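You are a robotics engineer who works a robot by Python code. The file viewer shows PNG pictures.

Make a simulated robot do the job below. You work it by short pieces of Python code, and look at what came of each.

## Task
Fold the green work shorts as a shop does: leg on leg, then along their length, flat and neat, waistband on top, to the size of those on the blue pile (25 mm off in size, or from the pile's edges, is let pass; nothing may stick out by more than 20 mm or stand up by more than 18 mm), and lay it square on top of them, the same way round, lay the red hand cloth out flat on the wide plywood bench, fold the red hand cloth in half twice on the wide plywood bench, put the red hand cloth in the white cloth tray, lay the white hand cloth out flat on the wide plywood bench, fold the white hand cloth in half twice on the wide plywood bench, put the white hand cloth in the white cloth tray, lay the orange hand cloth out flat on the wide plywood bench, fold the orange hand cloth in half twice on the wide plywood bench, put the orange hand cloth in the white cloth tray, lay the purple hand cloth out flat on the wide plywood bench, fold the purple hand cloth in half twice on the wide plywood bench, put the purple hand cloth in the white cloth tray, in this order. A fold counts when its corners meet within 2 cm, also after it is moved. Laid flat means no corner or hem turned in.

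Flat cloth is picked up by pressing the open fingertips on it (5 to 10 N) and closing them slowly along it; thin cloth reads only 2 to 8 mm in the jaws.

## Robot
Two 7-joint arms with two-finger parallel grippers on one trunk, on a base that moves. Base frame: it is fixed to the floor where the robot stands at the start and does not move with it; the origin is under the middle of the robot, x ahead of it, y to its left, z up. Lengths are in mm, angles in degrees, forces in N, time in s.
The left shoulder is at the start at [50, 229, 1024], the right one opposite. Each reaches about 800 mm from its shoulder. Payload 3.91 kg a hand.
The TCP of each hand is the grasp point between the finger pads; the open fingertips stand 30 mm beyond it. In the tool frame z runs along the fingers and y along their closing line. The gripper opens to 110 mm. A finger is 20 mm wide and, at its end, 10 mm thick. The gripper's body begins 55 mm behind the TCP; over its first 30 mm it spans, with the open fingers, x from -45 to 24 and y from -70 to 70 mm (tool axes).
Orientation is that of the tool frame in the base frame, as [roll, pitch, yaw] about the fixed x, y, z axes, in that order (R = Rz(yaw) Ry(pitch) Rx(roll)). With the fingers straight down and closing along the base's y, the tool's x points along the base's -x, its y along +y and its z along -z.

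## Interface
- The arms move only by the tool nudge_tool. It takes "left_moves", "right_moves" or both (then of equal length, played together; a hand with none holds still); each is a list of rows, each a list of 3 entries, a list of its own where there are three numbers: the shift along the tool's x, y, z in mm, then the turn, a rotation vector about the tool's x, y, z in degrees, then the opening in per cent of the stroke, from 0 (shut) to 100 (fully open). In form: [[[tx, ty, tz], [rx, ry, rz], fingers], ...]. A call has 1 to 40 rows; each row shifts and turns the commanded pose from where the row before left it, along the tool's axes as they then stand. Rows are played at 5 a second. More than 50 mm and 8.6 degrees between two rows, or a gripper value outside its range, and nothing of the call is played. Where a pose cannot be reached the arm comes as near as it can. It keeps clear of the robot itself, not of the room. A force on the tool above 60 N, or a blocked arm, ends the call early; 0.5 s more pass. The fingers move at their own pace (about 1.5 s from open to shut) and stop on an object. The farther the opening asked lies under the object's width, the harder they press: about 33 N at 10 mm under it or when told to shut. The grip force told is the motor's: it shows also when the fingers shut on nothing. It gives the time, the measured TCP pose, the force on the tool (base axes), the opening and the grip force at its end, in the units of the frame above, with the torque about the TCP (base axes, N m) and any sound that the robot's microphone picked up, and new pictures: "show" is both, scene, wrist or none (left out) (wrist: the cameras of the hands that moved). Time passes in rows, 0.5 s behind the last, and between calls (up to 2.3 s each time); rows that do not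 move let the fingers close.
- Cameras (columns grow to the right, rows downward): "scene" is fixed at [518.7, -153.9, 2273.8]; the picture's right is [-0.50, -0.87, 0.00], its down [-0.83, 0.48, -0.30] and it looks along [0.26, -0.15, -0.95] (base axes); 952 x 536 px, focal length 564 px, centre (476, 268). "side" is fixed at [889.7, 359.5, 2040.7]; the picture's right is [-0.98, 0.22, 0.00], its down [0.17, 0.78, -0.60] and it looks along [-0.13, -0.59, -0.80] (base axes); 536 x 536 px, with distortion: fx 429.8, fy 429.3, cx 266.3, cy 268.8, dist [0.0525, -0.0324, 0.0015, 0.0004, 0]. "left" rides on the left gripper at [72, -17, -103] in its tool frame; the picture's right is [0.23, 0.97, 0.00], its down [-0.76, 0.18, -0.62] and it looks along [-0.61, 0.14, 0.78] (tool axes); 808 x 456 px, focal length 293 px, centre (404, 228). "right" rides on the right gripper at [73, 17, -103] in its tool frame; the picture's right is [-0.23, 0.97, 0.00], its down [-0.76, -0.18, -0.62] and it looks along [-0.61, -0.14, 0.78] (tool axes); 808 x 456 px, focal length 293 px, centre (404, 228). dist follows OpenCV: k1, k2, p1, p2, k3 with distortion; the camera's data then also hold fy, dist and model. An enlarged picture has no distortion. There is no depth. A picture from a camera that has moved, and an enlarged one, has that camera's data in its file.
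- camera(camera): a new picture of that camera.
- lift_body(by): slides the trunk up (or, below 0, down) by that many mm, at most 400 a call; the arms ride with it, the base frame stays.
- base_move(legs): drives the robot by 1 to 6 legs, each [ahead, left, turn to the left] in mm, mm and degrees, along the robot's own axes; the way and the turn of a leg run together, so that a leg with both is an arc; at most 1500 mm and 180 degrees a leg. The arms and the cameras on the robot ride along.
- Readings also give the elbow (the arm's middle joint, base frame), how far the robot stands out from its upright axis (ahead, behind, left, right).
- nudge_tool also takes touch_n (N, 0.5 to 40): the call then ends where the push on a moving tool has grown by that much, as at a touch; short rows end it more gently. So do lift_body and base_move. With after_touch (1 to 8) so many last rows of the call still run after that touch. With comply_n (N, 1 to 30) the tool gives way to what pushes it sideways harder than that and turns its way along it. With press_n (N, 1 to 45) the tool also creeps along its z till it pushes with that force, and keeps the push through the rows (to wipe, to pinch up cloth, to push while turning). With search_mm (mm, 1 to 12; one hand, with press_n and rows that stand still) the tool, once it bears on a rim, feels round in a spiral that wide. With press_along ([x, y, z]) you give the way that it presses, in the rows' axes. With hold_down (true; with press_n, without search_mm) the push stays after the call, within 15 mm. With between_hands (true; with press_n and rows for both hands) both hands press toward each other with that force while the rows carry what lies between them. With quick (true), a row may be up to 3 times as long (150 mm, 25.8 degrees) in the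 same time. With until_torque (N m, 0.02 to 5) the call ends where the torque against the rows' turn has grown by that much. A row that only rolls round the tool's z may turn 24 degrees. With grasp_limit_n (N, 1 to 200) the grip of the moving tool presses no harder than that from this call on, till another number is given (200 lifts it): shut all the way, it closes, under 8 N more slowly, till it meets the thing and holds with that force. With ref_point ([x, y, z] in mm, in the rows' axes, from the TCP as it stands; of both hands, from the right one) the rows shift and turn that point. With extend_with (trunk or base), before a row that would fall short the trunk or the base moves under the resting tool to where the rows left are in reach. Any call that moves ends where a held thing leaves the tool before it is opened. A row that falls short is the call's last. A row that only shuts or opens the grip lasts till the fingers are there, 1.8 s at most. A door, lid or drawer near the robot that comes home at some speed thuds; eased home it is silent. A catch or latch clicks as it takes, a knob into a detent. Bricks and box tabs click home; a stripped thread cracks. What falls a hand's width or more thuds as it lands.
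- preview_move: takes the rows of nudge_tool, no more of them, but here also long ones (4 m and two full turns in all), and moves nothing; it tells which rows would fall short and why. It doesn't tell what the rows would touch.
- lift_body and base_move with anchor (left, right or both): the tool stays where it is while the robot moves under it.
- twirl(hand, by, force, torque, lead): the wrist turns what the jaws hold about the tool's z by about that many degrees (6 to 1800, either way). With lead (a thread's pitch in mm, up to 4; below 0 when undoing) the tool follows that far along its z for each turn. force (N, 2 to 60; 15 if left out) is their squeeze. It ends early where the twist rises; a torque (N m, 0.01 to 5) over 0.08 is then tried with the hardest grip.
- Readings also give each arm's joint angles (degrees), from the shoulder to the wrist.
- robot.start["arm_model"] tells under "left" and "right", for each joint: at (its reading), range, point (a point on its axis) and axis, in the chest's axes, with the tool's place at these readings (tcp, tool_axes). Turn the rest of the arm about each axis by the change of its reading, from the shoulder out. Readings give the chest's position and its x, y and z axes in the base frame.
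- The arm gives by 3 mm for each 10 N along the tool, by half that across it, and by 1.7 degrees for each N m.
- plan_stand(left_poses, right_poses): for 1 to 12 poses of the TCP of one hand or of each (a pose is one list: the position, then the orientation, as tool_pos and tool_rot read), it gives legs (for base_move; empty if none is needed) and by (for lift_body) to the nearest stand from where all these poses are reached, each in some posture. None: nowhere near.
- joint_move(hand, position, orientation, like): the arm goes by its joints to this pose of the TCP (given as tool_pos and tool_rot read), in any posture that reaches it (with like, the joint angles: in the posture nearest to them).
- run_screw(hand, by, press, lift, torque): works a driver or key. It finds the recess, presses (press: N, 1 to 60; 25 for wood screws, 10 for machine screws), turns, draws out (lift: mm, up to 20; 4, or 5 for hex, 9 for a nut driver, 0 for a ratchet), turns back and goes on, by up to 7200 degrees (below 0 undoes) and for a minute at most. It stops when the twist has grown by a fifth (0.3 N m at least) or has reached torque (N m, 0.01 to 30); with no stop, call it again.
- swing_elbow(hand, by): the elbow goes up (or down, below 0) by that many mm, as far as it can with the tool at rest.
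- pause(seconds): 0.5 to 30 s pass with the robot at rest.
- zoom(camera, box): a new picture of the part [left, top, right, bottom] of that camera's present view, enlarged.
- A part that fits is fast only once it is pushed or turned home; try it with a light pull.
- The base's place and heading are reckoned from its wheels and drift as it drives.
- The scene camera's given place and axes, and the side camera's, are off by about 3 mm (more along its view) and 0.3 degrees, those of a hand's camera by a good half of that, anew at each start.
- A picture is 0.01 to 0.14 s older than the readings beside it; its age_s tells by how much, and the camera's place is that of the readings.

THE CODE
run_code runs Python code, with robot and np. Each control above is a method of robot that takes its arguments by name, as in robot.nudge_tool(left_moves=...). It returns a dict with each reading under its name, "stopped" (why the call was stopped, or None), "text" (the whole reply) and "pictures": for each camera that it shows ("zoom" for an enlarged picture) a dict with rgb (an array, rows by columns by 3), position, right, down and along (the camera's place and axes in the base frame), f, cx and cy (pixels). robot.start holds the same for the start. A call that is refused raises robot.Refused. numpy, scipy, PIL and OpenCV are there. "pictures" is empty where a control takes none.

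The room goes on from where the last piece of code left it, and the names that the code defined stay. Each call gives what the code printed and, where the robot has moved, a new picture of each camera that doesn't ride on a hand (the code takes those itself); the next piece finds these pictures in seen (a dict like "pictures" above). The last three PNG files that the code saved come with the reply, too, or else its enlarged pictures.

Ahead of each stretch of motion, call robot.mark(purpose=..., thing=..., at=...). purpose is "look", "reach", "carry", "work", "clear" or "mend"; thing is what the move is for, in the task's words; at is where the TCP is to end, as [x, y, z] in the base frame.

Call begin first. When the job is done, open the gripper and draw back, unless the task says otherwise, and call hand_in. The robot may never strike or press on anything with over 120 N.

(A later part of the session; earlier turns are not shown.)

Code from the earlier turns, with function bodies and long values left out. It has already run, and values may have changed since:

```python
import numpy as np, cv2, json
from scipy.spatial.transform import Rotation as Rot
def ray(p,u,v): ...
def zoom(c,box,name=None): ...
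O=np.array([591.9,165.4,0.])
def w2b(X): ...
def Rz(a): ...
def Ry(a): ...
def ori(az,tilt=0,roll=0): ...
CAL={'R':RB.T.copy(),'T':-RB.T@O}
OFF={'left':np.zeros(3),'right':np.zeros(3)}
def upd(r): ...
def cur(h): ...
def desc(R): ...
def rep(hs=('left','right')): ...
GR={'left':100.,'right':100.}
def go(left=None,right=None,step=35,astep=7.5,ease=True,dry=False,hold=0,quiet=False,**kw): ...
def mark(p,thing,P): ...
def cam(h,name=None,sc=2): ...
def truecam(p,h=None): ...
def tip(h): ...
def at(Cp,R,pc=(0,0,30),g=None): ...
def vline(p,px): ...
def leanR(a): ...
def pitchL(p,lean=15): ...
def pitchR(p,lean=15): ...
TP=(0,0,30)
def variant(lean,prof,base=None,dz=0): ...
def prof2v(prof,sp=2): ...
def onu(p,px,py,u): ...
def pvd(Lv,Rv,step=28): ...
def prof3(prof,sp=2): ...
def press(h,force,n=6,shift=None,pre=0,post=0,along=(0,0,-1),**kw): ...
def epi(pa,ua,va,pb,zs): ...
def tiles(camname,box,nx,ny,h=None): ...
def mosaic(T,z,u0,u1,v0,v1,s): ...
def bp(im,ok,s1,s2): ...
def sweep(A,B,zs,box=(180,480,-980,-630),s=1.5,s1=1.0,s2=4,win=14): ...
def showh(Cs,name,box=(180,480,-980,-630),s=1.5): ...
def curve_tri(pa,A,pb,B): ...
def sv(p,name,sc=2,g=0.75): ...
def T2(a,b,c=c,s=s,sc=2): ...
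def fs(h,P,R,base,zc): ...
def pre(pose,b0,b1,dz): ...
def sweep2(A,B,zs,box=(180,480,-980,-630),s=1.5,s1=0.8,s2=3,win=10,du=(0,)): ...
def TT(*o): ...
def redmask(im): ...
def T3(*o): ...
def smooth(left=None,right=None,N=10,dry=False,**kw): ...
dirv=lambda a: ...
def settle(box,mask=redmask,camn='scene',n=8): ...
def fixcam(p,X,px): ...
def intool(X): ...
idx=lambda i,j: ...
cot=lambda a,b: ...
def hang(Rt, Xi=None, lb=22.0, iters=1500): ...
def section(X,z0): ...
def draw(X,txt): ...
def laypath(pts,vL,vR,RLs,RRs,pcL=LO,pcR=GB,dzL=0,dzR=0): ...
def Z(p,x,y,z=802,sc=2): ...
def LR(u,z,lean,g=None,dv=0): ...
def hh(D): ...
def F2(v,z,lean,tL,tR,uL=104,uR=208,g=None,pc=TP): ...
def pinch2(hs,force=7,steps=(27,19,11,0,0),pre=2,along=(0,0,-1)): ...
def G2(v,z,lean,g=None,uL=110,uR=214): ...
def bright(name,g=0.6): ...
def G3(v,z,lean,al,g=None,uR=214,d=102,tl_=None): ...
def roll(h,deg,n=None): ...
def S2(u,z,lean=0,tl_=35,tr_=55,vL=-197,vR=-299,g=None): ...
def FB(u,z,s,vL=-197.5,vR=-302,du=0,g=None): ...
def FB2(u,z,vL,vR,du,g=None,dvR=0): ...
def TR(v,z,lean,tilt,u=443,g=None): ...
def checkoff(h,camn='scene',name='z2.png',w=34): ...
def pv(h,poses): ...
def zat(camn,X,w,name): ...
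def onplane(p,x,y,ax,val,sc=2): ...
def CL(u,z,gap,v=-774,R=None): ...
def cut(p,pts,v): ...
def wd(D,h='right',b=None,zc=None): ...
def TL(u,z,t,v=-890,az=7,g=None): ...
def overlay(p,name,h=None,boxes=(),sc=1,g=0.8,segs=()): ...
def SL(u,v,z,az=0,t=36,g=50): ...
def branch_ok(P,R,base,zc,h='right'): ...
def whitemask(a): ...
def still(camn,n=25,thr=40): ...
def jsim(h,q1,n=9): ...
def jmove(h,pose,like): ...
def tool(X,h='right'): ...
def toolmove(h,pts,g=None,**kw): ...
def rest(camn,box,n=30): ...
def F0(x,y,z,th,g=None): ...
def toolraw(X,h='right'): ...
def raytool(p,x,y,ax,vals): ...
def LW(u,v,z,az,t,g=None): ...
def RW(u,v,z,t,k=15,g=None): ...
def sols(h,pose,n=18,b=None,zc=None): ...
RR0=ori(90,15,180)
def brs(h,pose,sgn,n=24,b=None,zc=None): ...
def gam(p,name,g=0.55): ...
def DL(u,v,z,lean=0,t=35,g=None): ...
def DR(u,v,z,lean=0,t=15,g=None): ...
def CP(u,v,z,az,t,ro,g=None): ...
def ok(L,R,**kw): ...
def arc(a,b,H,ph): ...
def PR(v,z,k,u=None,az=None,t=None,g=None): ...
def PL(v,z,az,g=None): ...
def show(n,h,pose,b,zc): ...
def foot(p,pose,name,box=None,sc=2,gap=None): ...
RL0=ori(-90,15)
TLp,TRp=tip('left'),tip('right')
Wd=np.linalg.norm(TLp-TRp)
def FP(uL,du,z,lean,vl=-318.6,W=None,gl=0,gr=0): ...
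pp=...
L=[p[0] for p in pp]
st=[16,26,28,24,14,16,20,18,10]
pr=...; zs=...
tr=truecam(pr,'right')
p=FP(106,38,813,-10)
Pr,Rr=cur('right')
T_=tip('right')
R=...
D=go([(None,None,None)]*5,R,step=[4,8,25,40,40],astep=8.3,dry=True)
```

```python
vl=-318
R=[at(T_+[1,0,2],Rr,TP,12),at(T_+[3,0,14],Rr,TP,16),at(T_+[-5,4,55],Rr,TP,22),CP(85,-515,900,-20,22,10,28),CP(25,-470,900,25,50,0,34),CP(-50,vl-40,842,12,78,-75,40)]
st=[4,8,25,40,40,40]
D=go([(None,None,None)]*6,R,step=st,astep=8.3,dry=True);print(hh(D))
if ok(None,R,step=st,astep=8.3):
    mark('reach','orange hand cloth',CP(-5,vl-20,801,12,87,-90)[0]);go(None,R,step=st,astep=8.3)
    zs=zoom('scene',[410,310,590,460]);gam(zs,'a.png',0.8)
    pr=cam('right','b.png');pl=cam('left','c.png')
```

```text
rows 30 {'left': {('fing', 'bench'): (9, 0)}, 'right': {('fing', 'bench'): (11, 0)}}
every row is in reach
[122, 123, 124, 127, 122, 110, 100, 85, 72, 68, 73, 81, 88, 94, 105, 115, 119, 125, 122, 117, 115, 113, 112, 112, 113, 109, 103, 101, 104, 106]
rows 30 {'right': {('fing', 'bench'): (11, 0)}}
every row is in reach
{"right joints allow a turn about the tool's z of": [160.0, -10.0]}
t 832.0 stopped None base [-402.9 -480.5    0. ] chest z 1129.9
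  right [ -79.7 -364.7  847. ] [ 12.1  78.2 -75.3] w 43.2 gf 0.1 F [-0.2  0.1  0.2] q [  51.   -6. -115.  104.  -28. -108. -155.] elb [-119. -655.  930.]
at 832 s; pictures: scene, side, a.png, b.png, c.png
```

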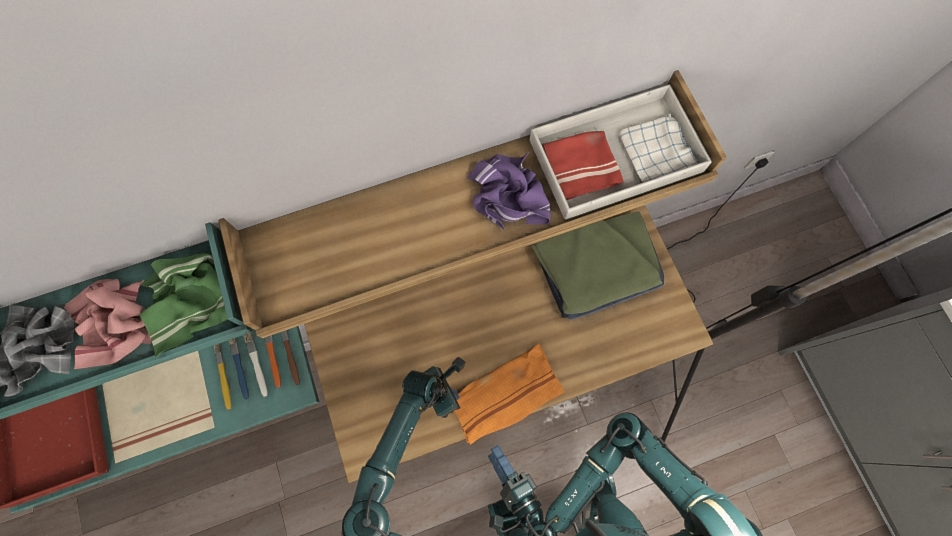

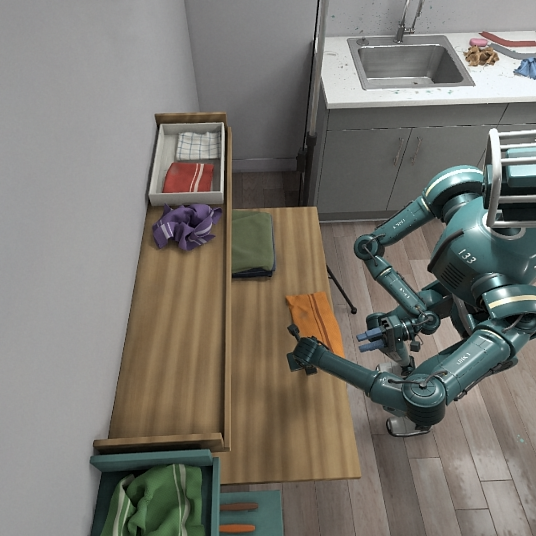

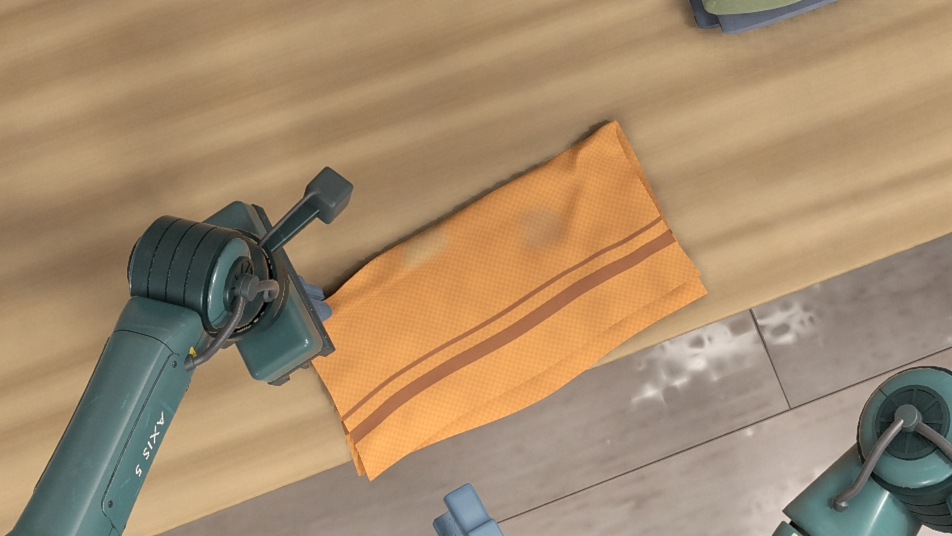

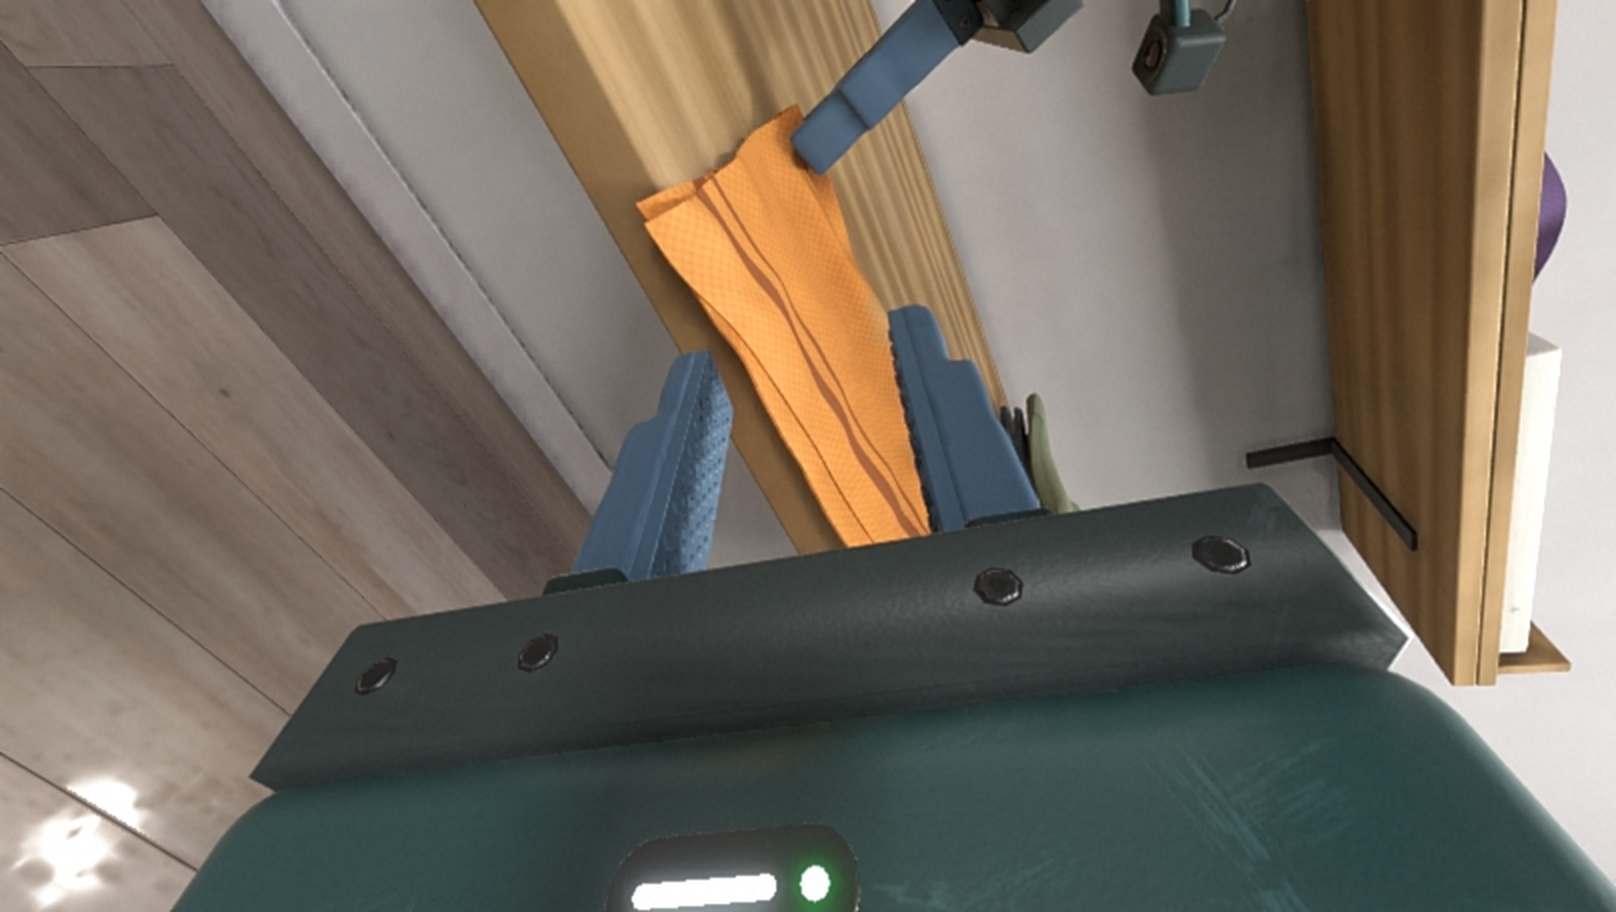

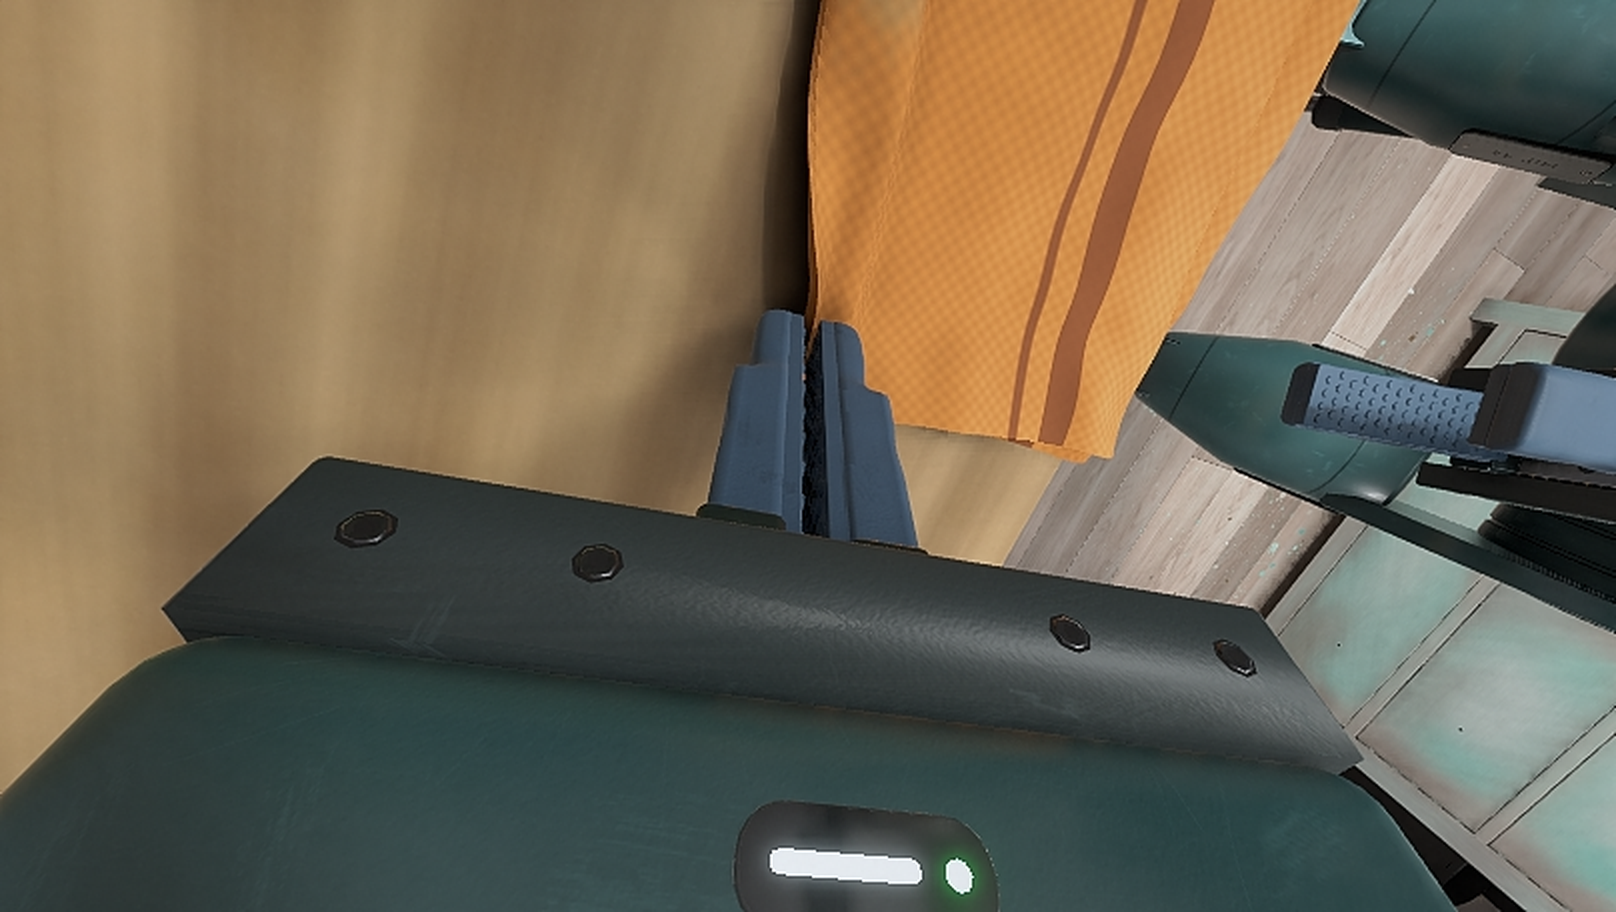

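```python
tr=truecam(pr,'right');tl=truecam(pl,'left')
print('LT',T3((tr,645,226,2),(zs,371,480,1)),T3((tr,645,226,2),(tl,1112,457,2)))
print('LB',T3((tr,637,203,2),(zs,359,476,1)),T3((tr,637,203,2),(tl,1084,461,2)))
z3=zat('scene',(20,-585,800),16,'a.png');z4=zat('scene',(150,-555,805),18,'b.png');z5=zat('side',(90,-570,805),32,'c.png')
print('left tip',tip('left'),'ML edge',onplane(tr,795,105,0,106))
```

```text
LT (array([ -15.5, -312.4,  794.5]), [1.1, 1.1]) (array([ -20.3, -315.2,  796.9]), [3.8, 3.8])
LB (array([ -10.2, -305.3,  792.5]), [1.1, 1.1]) (array([ -13.6, -309. ,  793.7]), [4.6, 4.6])
left tip [ 105.5 -318.4  813.2] ML edge [ 106.  -291.2  817.4]
at 832 s; pictures: a.png, b.png, c.png
```

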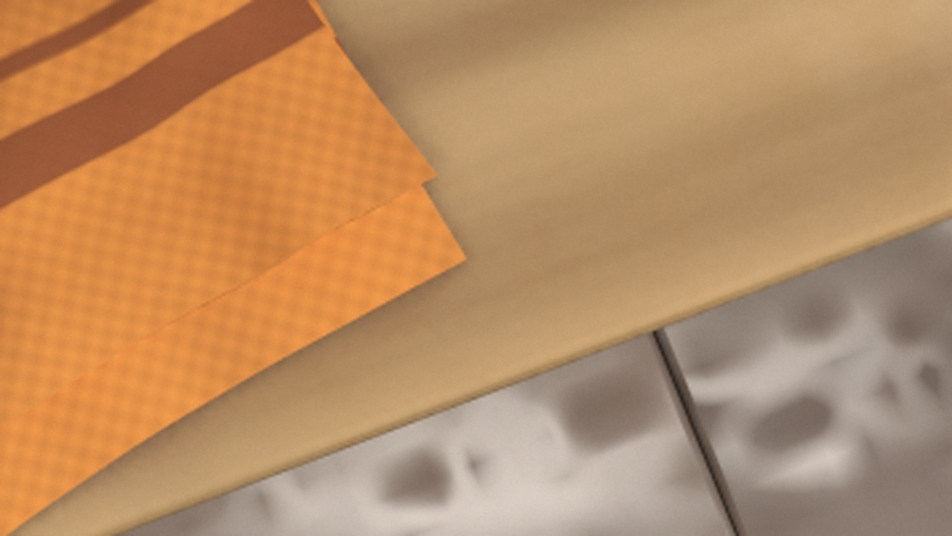

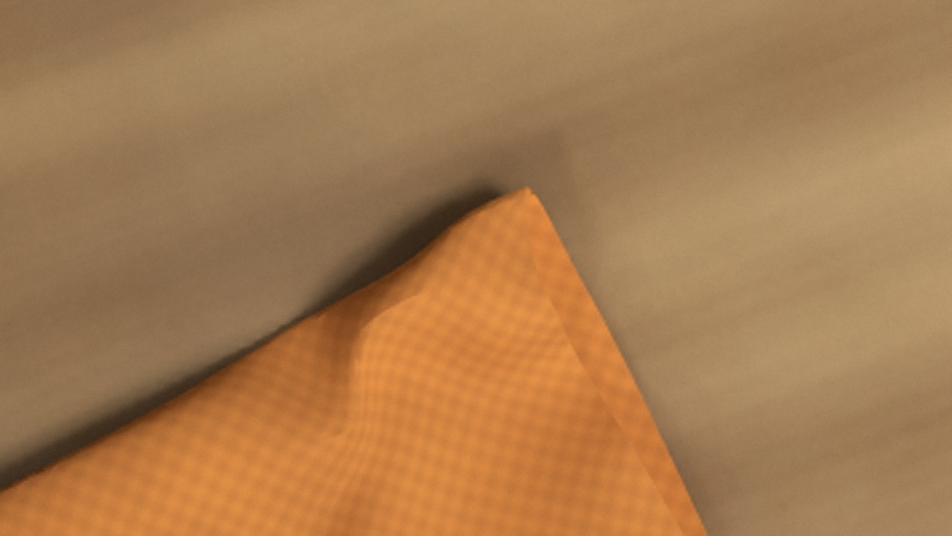

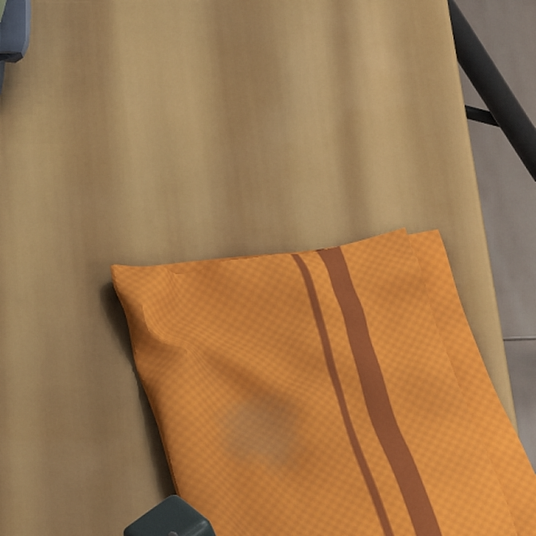

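```python
RT=T3((z3,438,176,1),(z5,406,228,1));RB=T3((z3,467,259,1),(z5,439,229,1));MR=T3((z4,529,187,1),(z5,111,265,1));print(RT,RB,MR)
print(Z(z3,438,176,805,1),Z(z3,467,259,802,1))
print('hem pts',T3((tr,700,297,2),(zs,415,450,1)), 'bench edge in right cam',onplane(tr,640,195,2,799),onplane(tr,570,30,2,798))
vl=-310
R=[CP(-40,vl-27,810,12,84,-86,40),CP(-20,vl-22,800,11,86,-89,36),CP(-4,vl-19,799,10,87,-90,34)]
ok(None,R,step=10)
```

```text
(array([  33.8, -582. ,  813.3]), [1.3, 1.3]) (array([  20.3, -581.4,  812.5]), [1.3, 1.3]) (array([ 156.8, -565.2,  819.5]), [1.0, 1.0])
[  35.3 -583.9  805. ] [  21.8 -583.8  802. ]
hem pts (array([  -6.7, -343.8,  794.4]), [5.6, 5.6]) bench edge in right cam [ -16.9 -303.3  799. ] [  -6.5 -257.3  798. ]
rows 10 {'right': {('fing', 'bench'): (3, 9)}}
every row is in reach
at 832 s; pictures: scene, side
```

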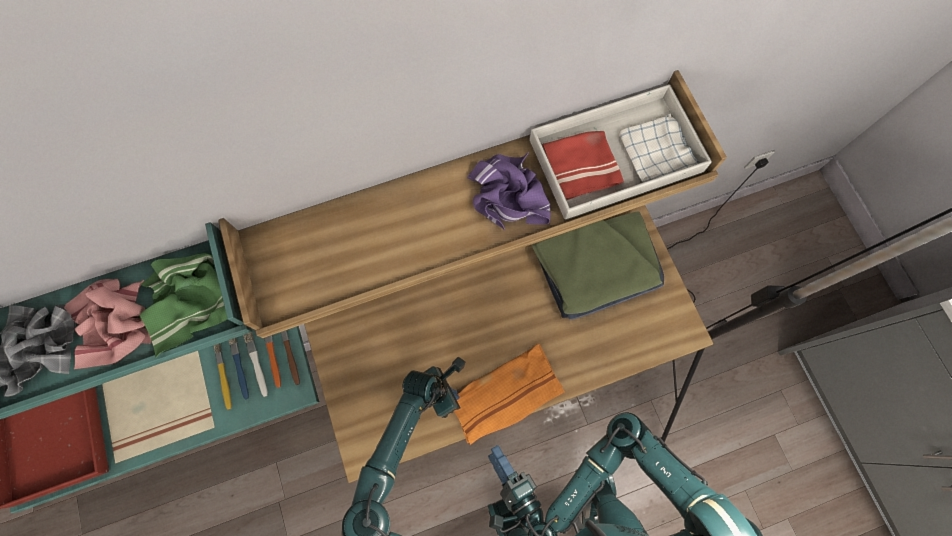

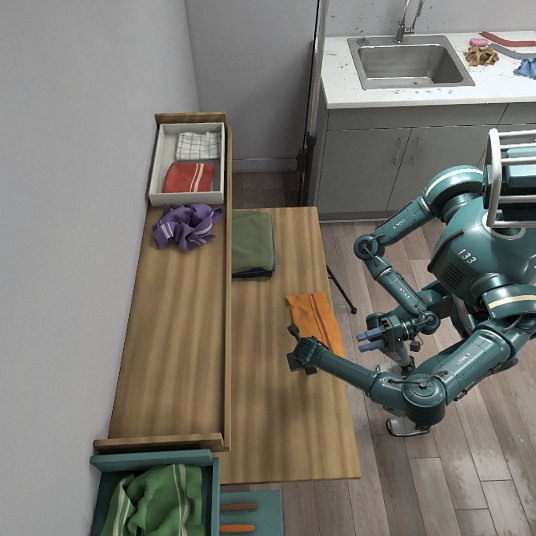

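```python
print(onplane(tr,560,150,2,775),onplane(tr,790,535,2,775),onplane(tr,478,0,2,775))
vl=-309
R=[CP(-38,vl-25,808,10,84,-86,38),CP(-18,vl-18,798,8,86,-89,34)]
if ok(None,R,step=14):
    go(None,R,step=14)
    pr=cam('right','a.png');tr=truecam(pr,'right');z1=zat('scene',(-10,-325,800),16,'b.png')
```

```text
[  -7.6 -280.2  775. ] [  -1.1 -444.3  775. ] [  -6.1 -237.8  775. ]
rows 7 {'right': {('fing', 'bench'): (18, 6)}}
every row is in reach
{"right joints allow a turn about the tool's z of": [90.0, -20.0]}
t 834.3 stopped None base [-402.9 -480.5    0. ] chest z 1130.6
  right [ -47.  -330.5  799.5] [  7.8  85.7 -88.8] w 37.2 gf 0.0 F [-0.4  0.   0.2] q [  40.  -12. -111.   80.  -42.  -98. -165.] elb [-165. -627.  895.]
Traceback (most recent call last):
  File "code439", line 6, in <module>
    pr=cam('right','a.png');tr=truecam(pr,'right');z1=zat('scene',(-10,-325,800),16,'b.png')
                               ~~~~~~~^^^^^^^^^^^^
  File "code12", line 4, in truecam
    q=dict(p);M=RB@CAL['R']
                ~~^~~~~~~~~
ValueError: setting an array element with a sequence. The requested array has an inhomogeneous shape after 1 dimensions. The detected shape was (2,) + inhomogeneous part.
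at 834 s; pictures: scene, side, a.png
```

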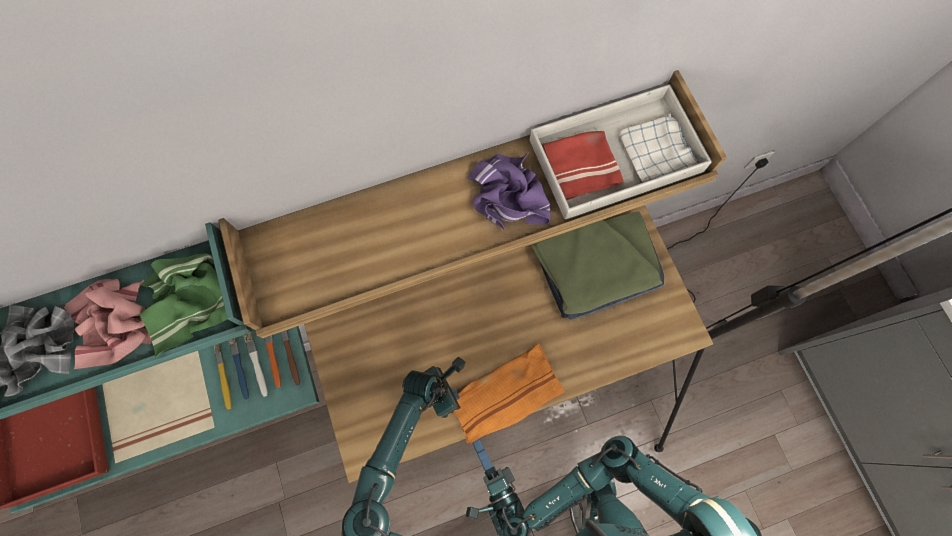

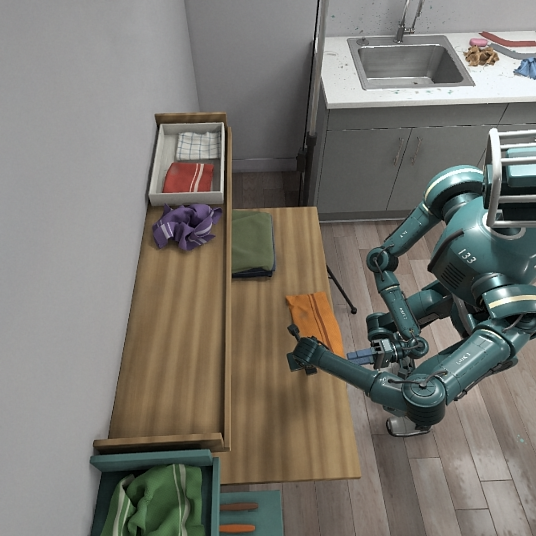

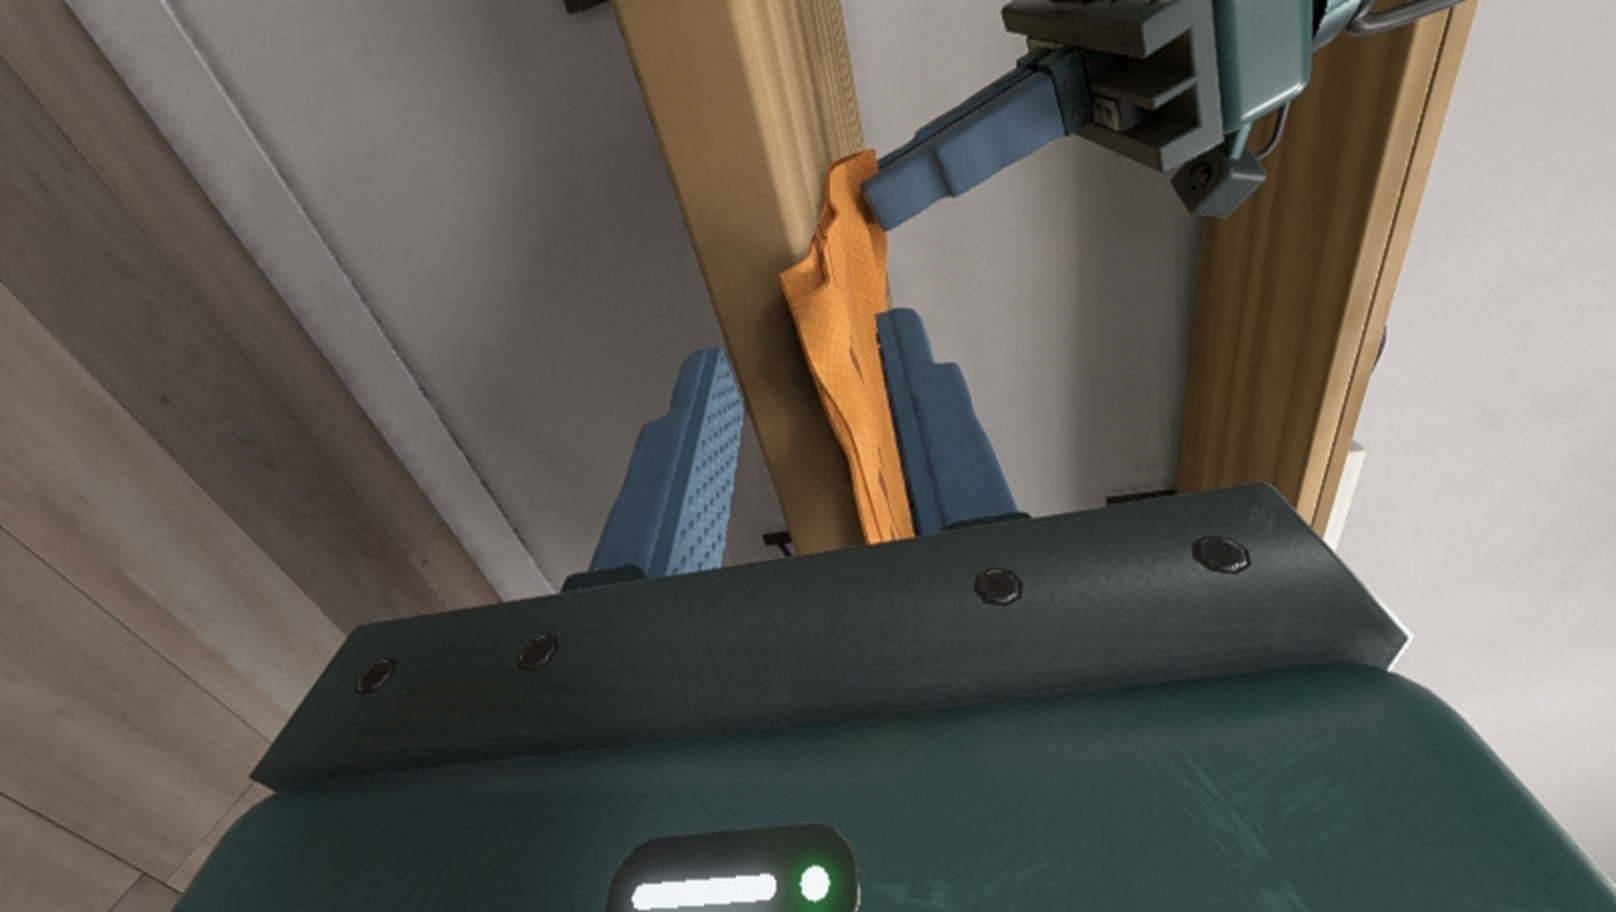

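```python
cRT,cRB,cMR=RT[0],RB[0],MR[0]
A_=np.array([tl[k] for k in('right','down','along')]).T;B_=np.array([pl[k] for k in('right','down','along')]).T
RB=A_@np.linalg.inv(B_)@CAL['R'].T
np.set_printoptions(precision=4);print(RB, RB@(CAL['R']@np.array(pl['position'])+CAL['T']+OFF['left'])+O-tl['position']);np.set_printoptions(precision=1)
print(T3((z3,438,176,1),(z5,406,228,1)))
tr0=tr;tr=truecam(pr,'right');z1=zat('scene',(-10,-325,800),16,'b.png')
print('LB',T3((tr,780,273,2),(tr0,637,203,2)),'LT',T3((tr,797,303,2),(tr0,645,226,2)))
# bench lower edge as the intersection of the two planes
def plane(p,a,b):
    o,d1=ray(p,a[0]/2,a[1]/2);_,d2=ray(p,b[0]/2,b[1]/2);o_=w2b(o);n=np.cross(w2b(o+d1)-o_,w2b(o+d2)-o_);return n,n@o_
n1,c1=plane(tr0,(478,0),(790,535));n2,c2=plane(tr,(612,0),(795,548))
print(np.linalg.solve([n1,n2,[0,1,0]],[c1,c2,-328]))
```

```text
[[ 0.9851  0.1719  0.    ]
 [-0.1719  0.9851 -0.    ]
 [-0.     -0.      1.    ]] [0. 0. 0.]
(array([  33.8, -582. ,  813.3]), [1.3, 1.3])
LB (array([ -15.7, -304.5,  796.1]), [0.2, 0.2]) LT (array([ -22.4, -311.1,  799.3]), [0.7, 0.7])
[  -0.2 -328.   772.4]
at 834 s; pictures: b.png
```

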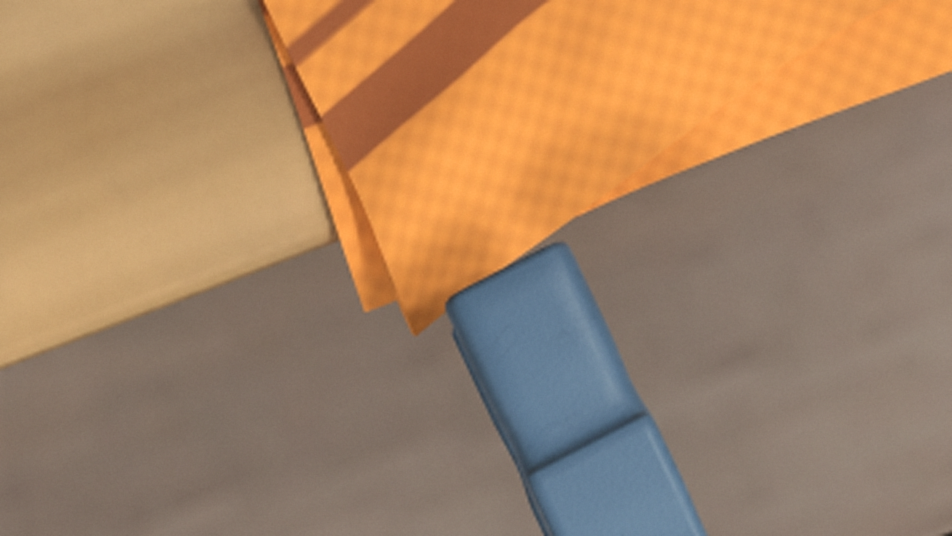

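```python
R=[CP(-4,-324.5,800,8,87,-90,32)]
if ok(None,R,step=6):
    go(None,R,step=6,quiet=True)
    z0=[0,0,0];upd(robot.nudge_tool(right_moves=[[z0,z0,0]]));GR['right']=0;rep(['right']);print(tip('right'))
    pr=cam('right','a.png');tr=truecam(pr,'right');z1=zat('scene',(-10,-325,800),16,'b.png')
```

```text
rows 4 {'right': {('fing', 'bench'): (4, 3)}}
every row is in reach
{"right joints allow a turn about the tool's z of": [100.0, -20.0]}
t 836.5 stopped None base [-402.9 -480.5    0. ] chest z 1130.7
  right [ -34.  -329.5  802.7] [  8.3  87.3 -90.1] w 2.6 gf 33.0 F [-0.2 -0.2  2.9] q [  41.  -12. -111.   78.  -42.  -96. -165.] elb [-160. -627.  900.]
[  -4.3 -325.2  801.3]
at 837 s; pictures: scene, side, a.png, b.png
```

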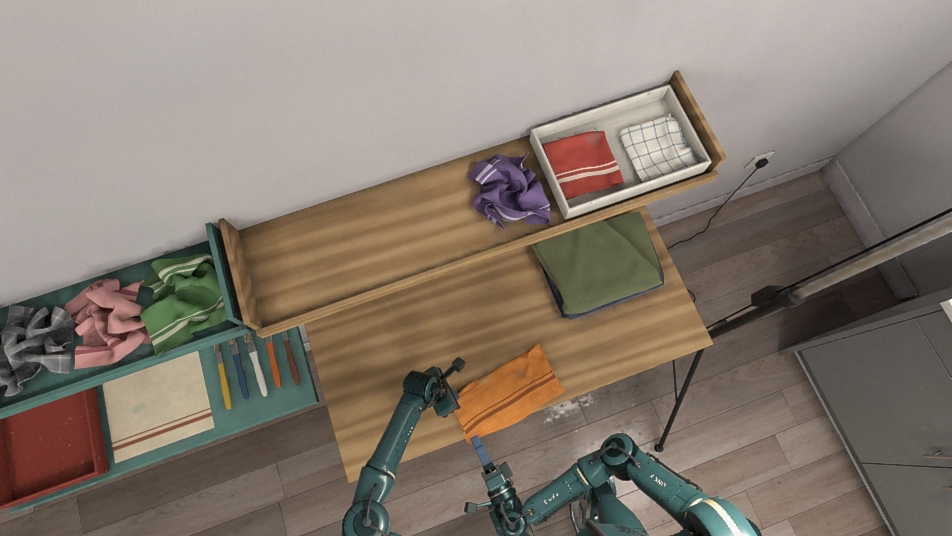

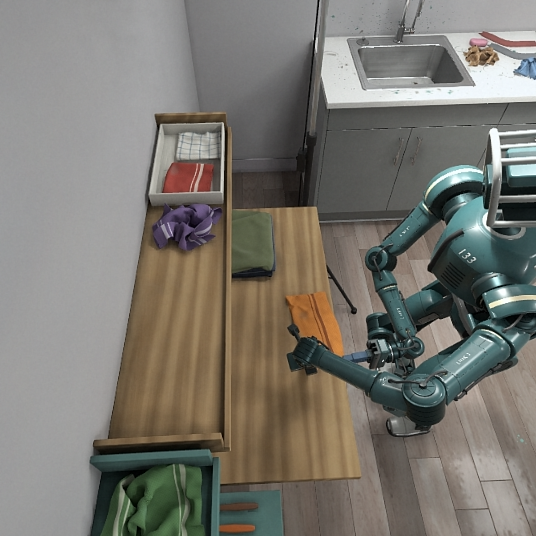

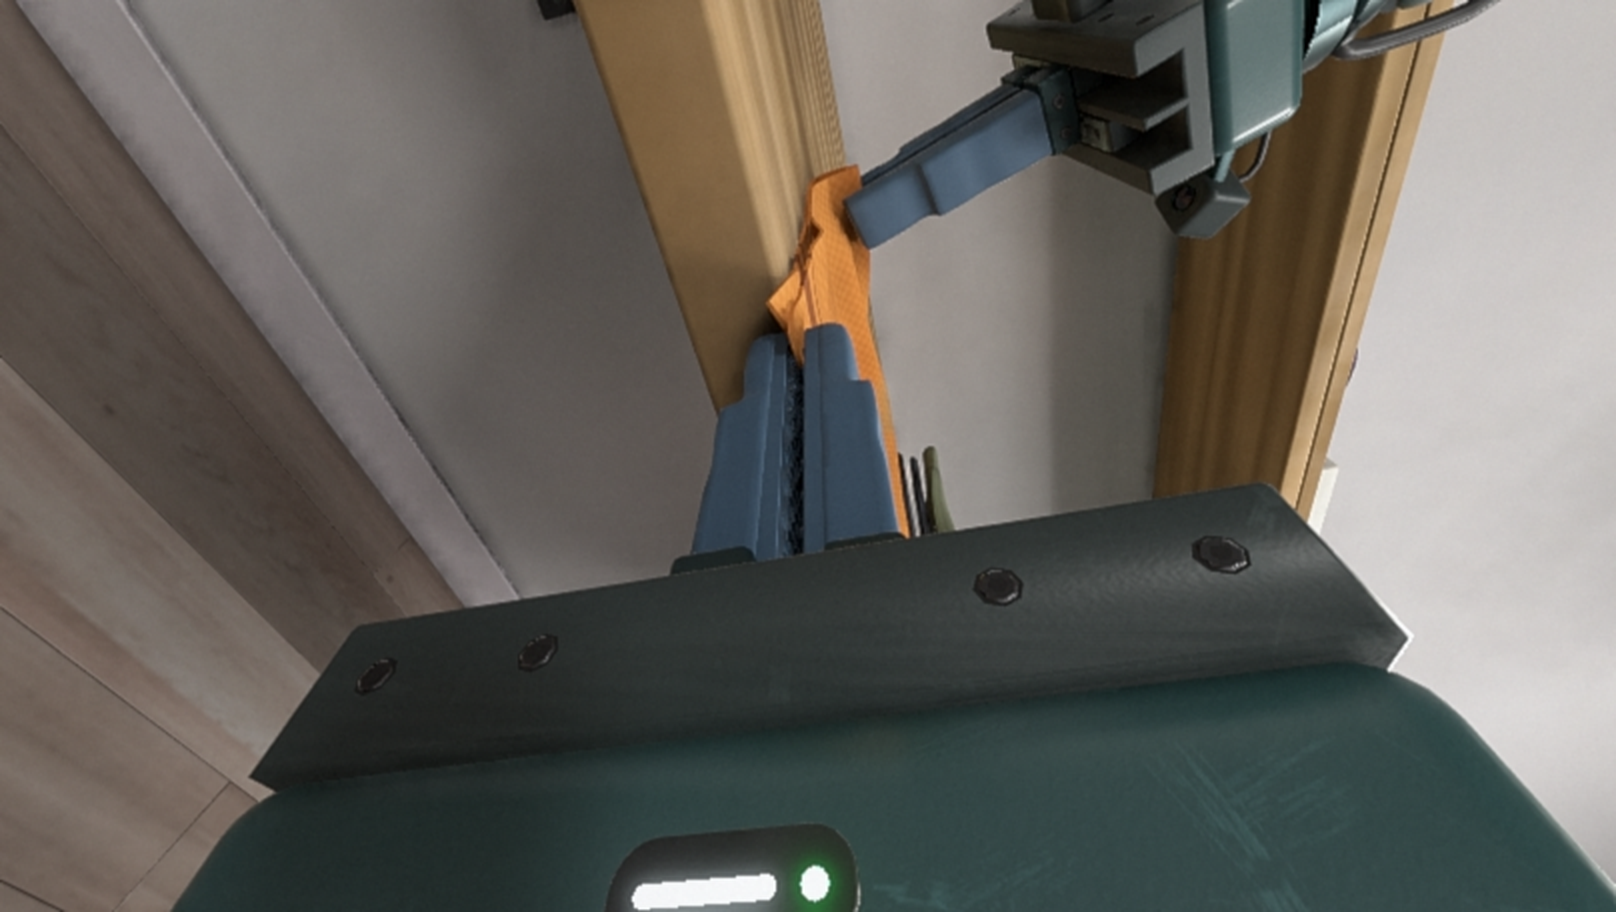

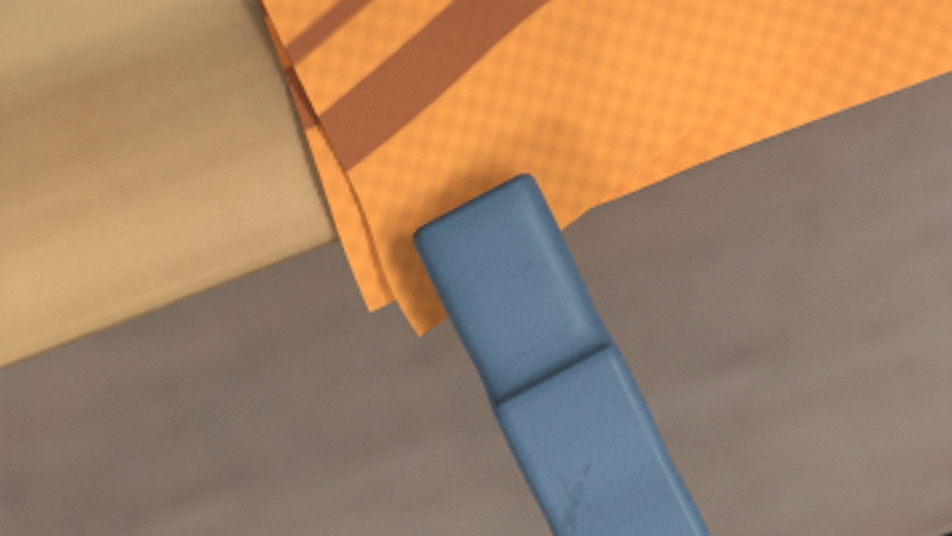

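```python
Pq,Rq_=cur('right');REF=tool((-19,-307.8,800));REF[1]=0;print(REF,Z(z1,372,312,797,1),Z(z1,420,336,799,1))
A0=Pq+Rq_@REF;B0=tip('left');RLs=cur('left')[1]
def flip(A1,B1,az1=4,azl=42,t1=80):
    L=[];R=[]
    #      s    hR   k    sL   hL  fL
    tab=[(0.035,32,14,0.02,22,0.05),(0.13,76,40,0.11,58,0.18),(0.30,110,72,0.29,86,0.38),(0.50,122,105,0.50,94,0.58),(0.67,103,132,0.68,80,0.76),(0.83,68,154,0.84,54,0.9),(0.95,38,166,0.955,28,0.98),(1,None,170,1,None,1)]
    for s,hR,k,sL,hL,fL in tab:
        a=A0+(np.array(A1)-A0)*s;b=B0+(np.array(B1)-B0)*sL
        if hR: a[2]=801+hR;b[2]=813+hL
        R.append(at(a,ori(8+(az1-8)*s,87+(t1-87)*s,-90+k),REF,0))
        w=min(1,fL*2.5);Rv=ori(-80+(azl+80)*fL,0)
        Rl=Rv@Rot.from_rotvec(Rot.from_matrix(ori(-80,0).T@RLs).as_rotvec()*(1-w)).as_matrix()
        L.append(at(b,Rl,TP,0))
    return L,R
L,R=flip((24,-580,826),(146,-546,828))
ok(L,R,step=22,astep=8);D=go(L,R,step=22,astep=8,dry=True);print(hh(D));print([int(np.linalg.norm((a[0]+a[1]@TP)-(b[0]+b[1]@TP))) for a,b in zip(D['left'],D['right'])])
```

```text
[19.3  0.  18.1] [ -10.5 -307.5  797. ] [ -16.5 -313.3  799. ]
rows 24 {'left': {('fing', 'bench'): (13, 0)}, 'right': {('fing', 'bench'): (3, 0)}}
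every row is in reach
rows 24 {'left': {('fing', 'bench'): (13, 0)}, 'right': {('fing', 'bench'): (3, 0)}}
every row is in reach
[98, 98, 95, 92, 88, 85, 84, 84, 85, 88, 91, 95, 99, 100, 101, 103, 101, 99, 99, 99, 98, 97, 94, 93]
[110, 110, 110, 110, 111, 111, 111, 112, 112, 113, 113, 113, 113, 114, 114, 114, 114, 114, 114, 114, 114, 113, 113, 113]
at 837 s; pictures: scene, side
```

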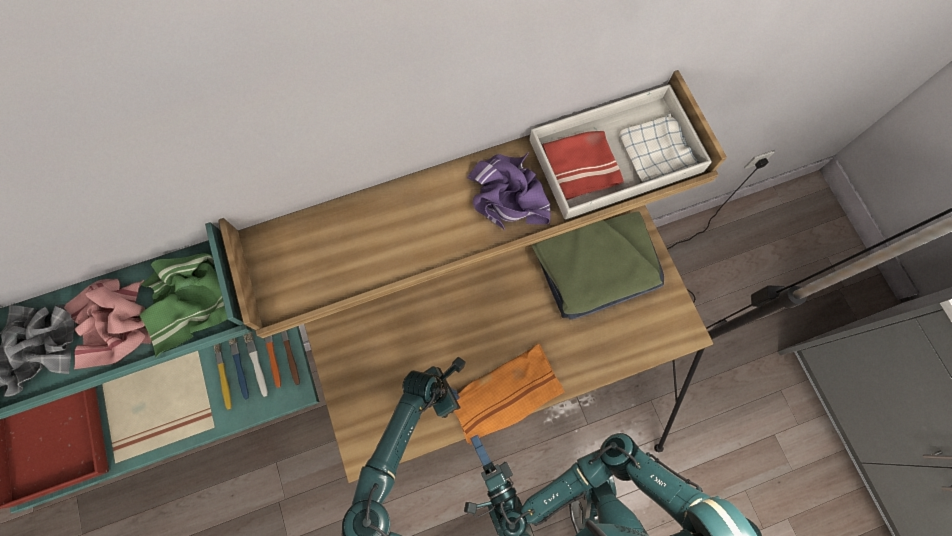

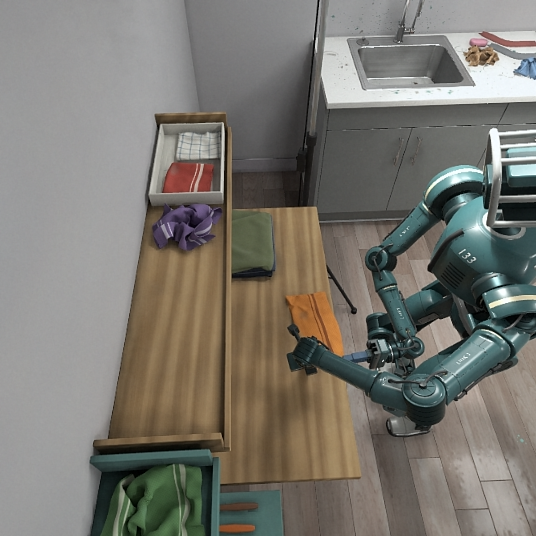

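```python
L,R=flip((24,-578,828),(142,-544,830))
if ok(L,R,step=22,astep=8):
    mark('work','orange hand cloth',R[-1][0]);go(L,R,step=22,astep=8)
    zs=zoom('scene',[460,310,600,430]);gam(zs,'a.png',0.8)
    zd=zoom('side',[265,270,365,370]);gam(zd,'b.png',0.8)
    pr=cam('right','c.png');pl=cam('left')
```

```text
rows 24 {'left': {('fing', 'bench'): (13, 0)}, 'right': {('fing', 'bench'): (3, 0)}}
every row is in reach
{"left joints allow a turn about the tool's z of": [270.0, -80.0], "right joints allow a turn about the tool's z of": [120.0, -210.0]}
t 841.9 stopped None base [-402.9 -480.5    0. ] chest z 1129.7
  left [ 142.7 -544.2  859.7] [42.2  0.2 -0. ] w 2.5 gf 6.1 F [-0.7  1.   0.1] q [  96.   -9. -124.   51.  -61.   68.   94.] elb [ -48. -313. 1153.]
  right [   4.3 -560.3  826.6] [ 4.  79.8 80.1] w 2.6 gf 32.6 F [-0.4  0.  -0.2] q [ 12.  30. -69. 118. -55. -69. -18.] elb [-283. -847.  860.]
at 842 s; pictures: scene, side, a.png, b.png, c.png
```

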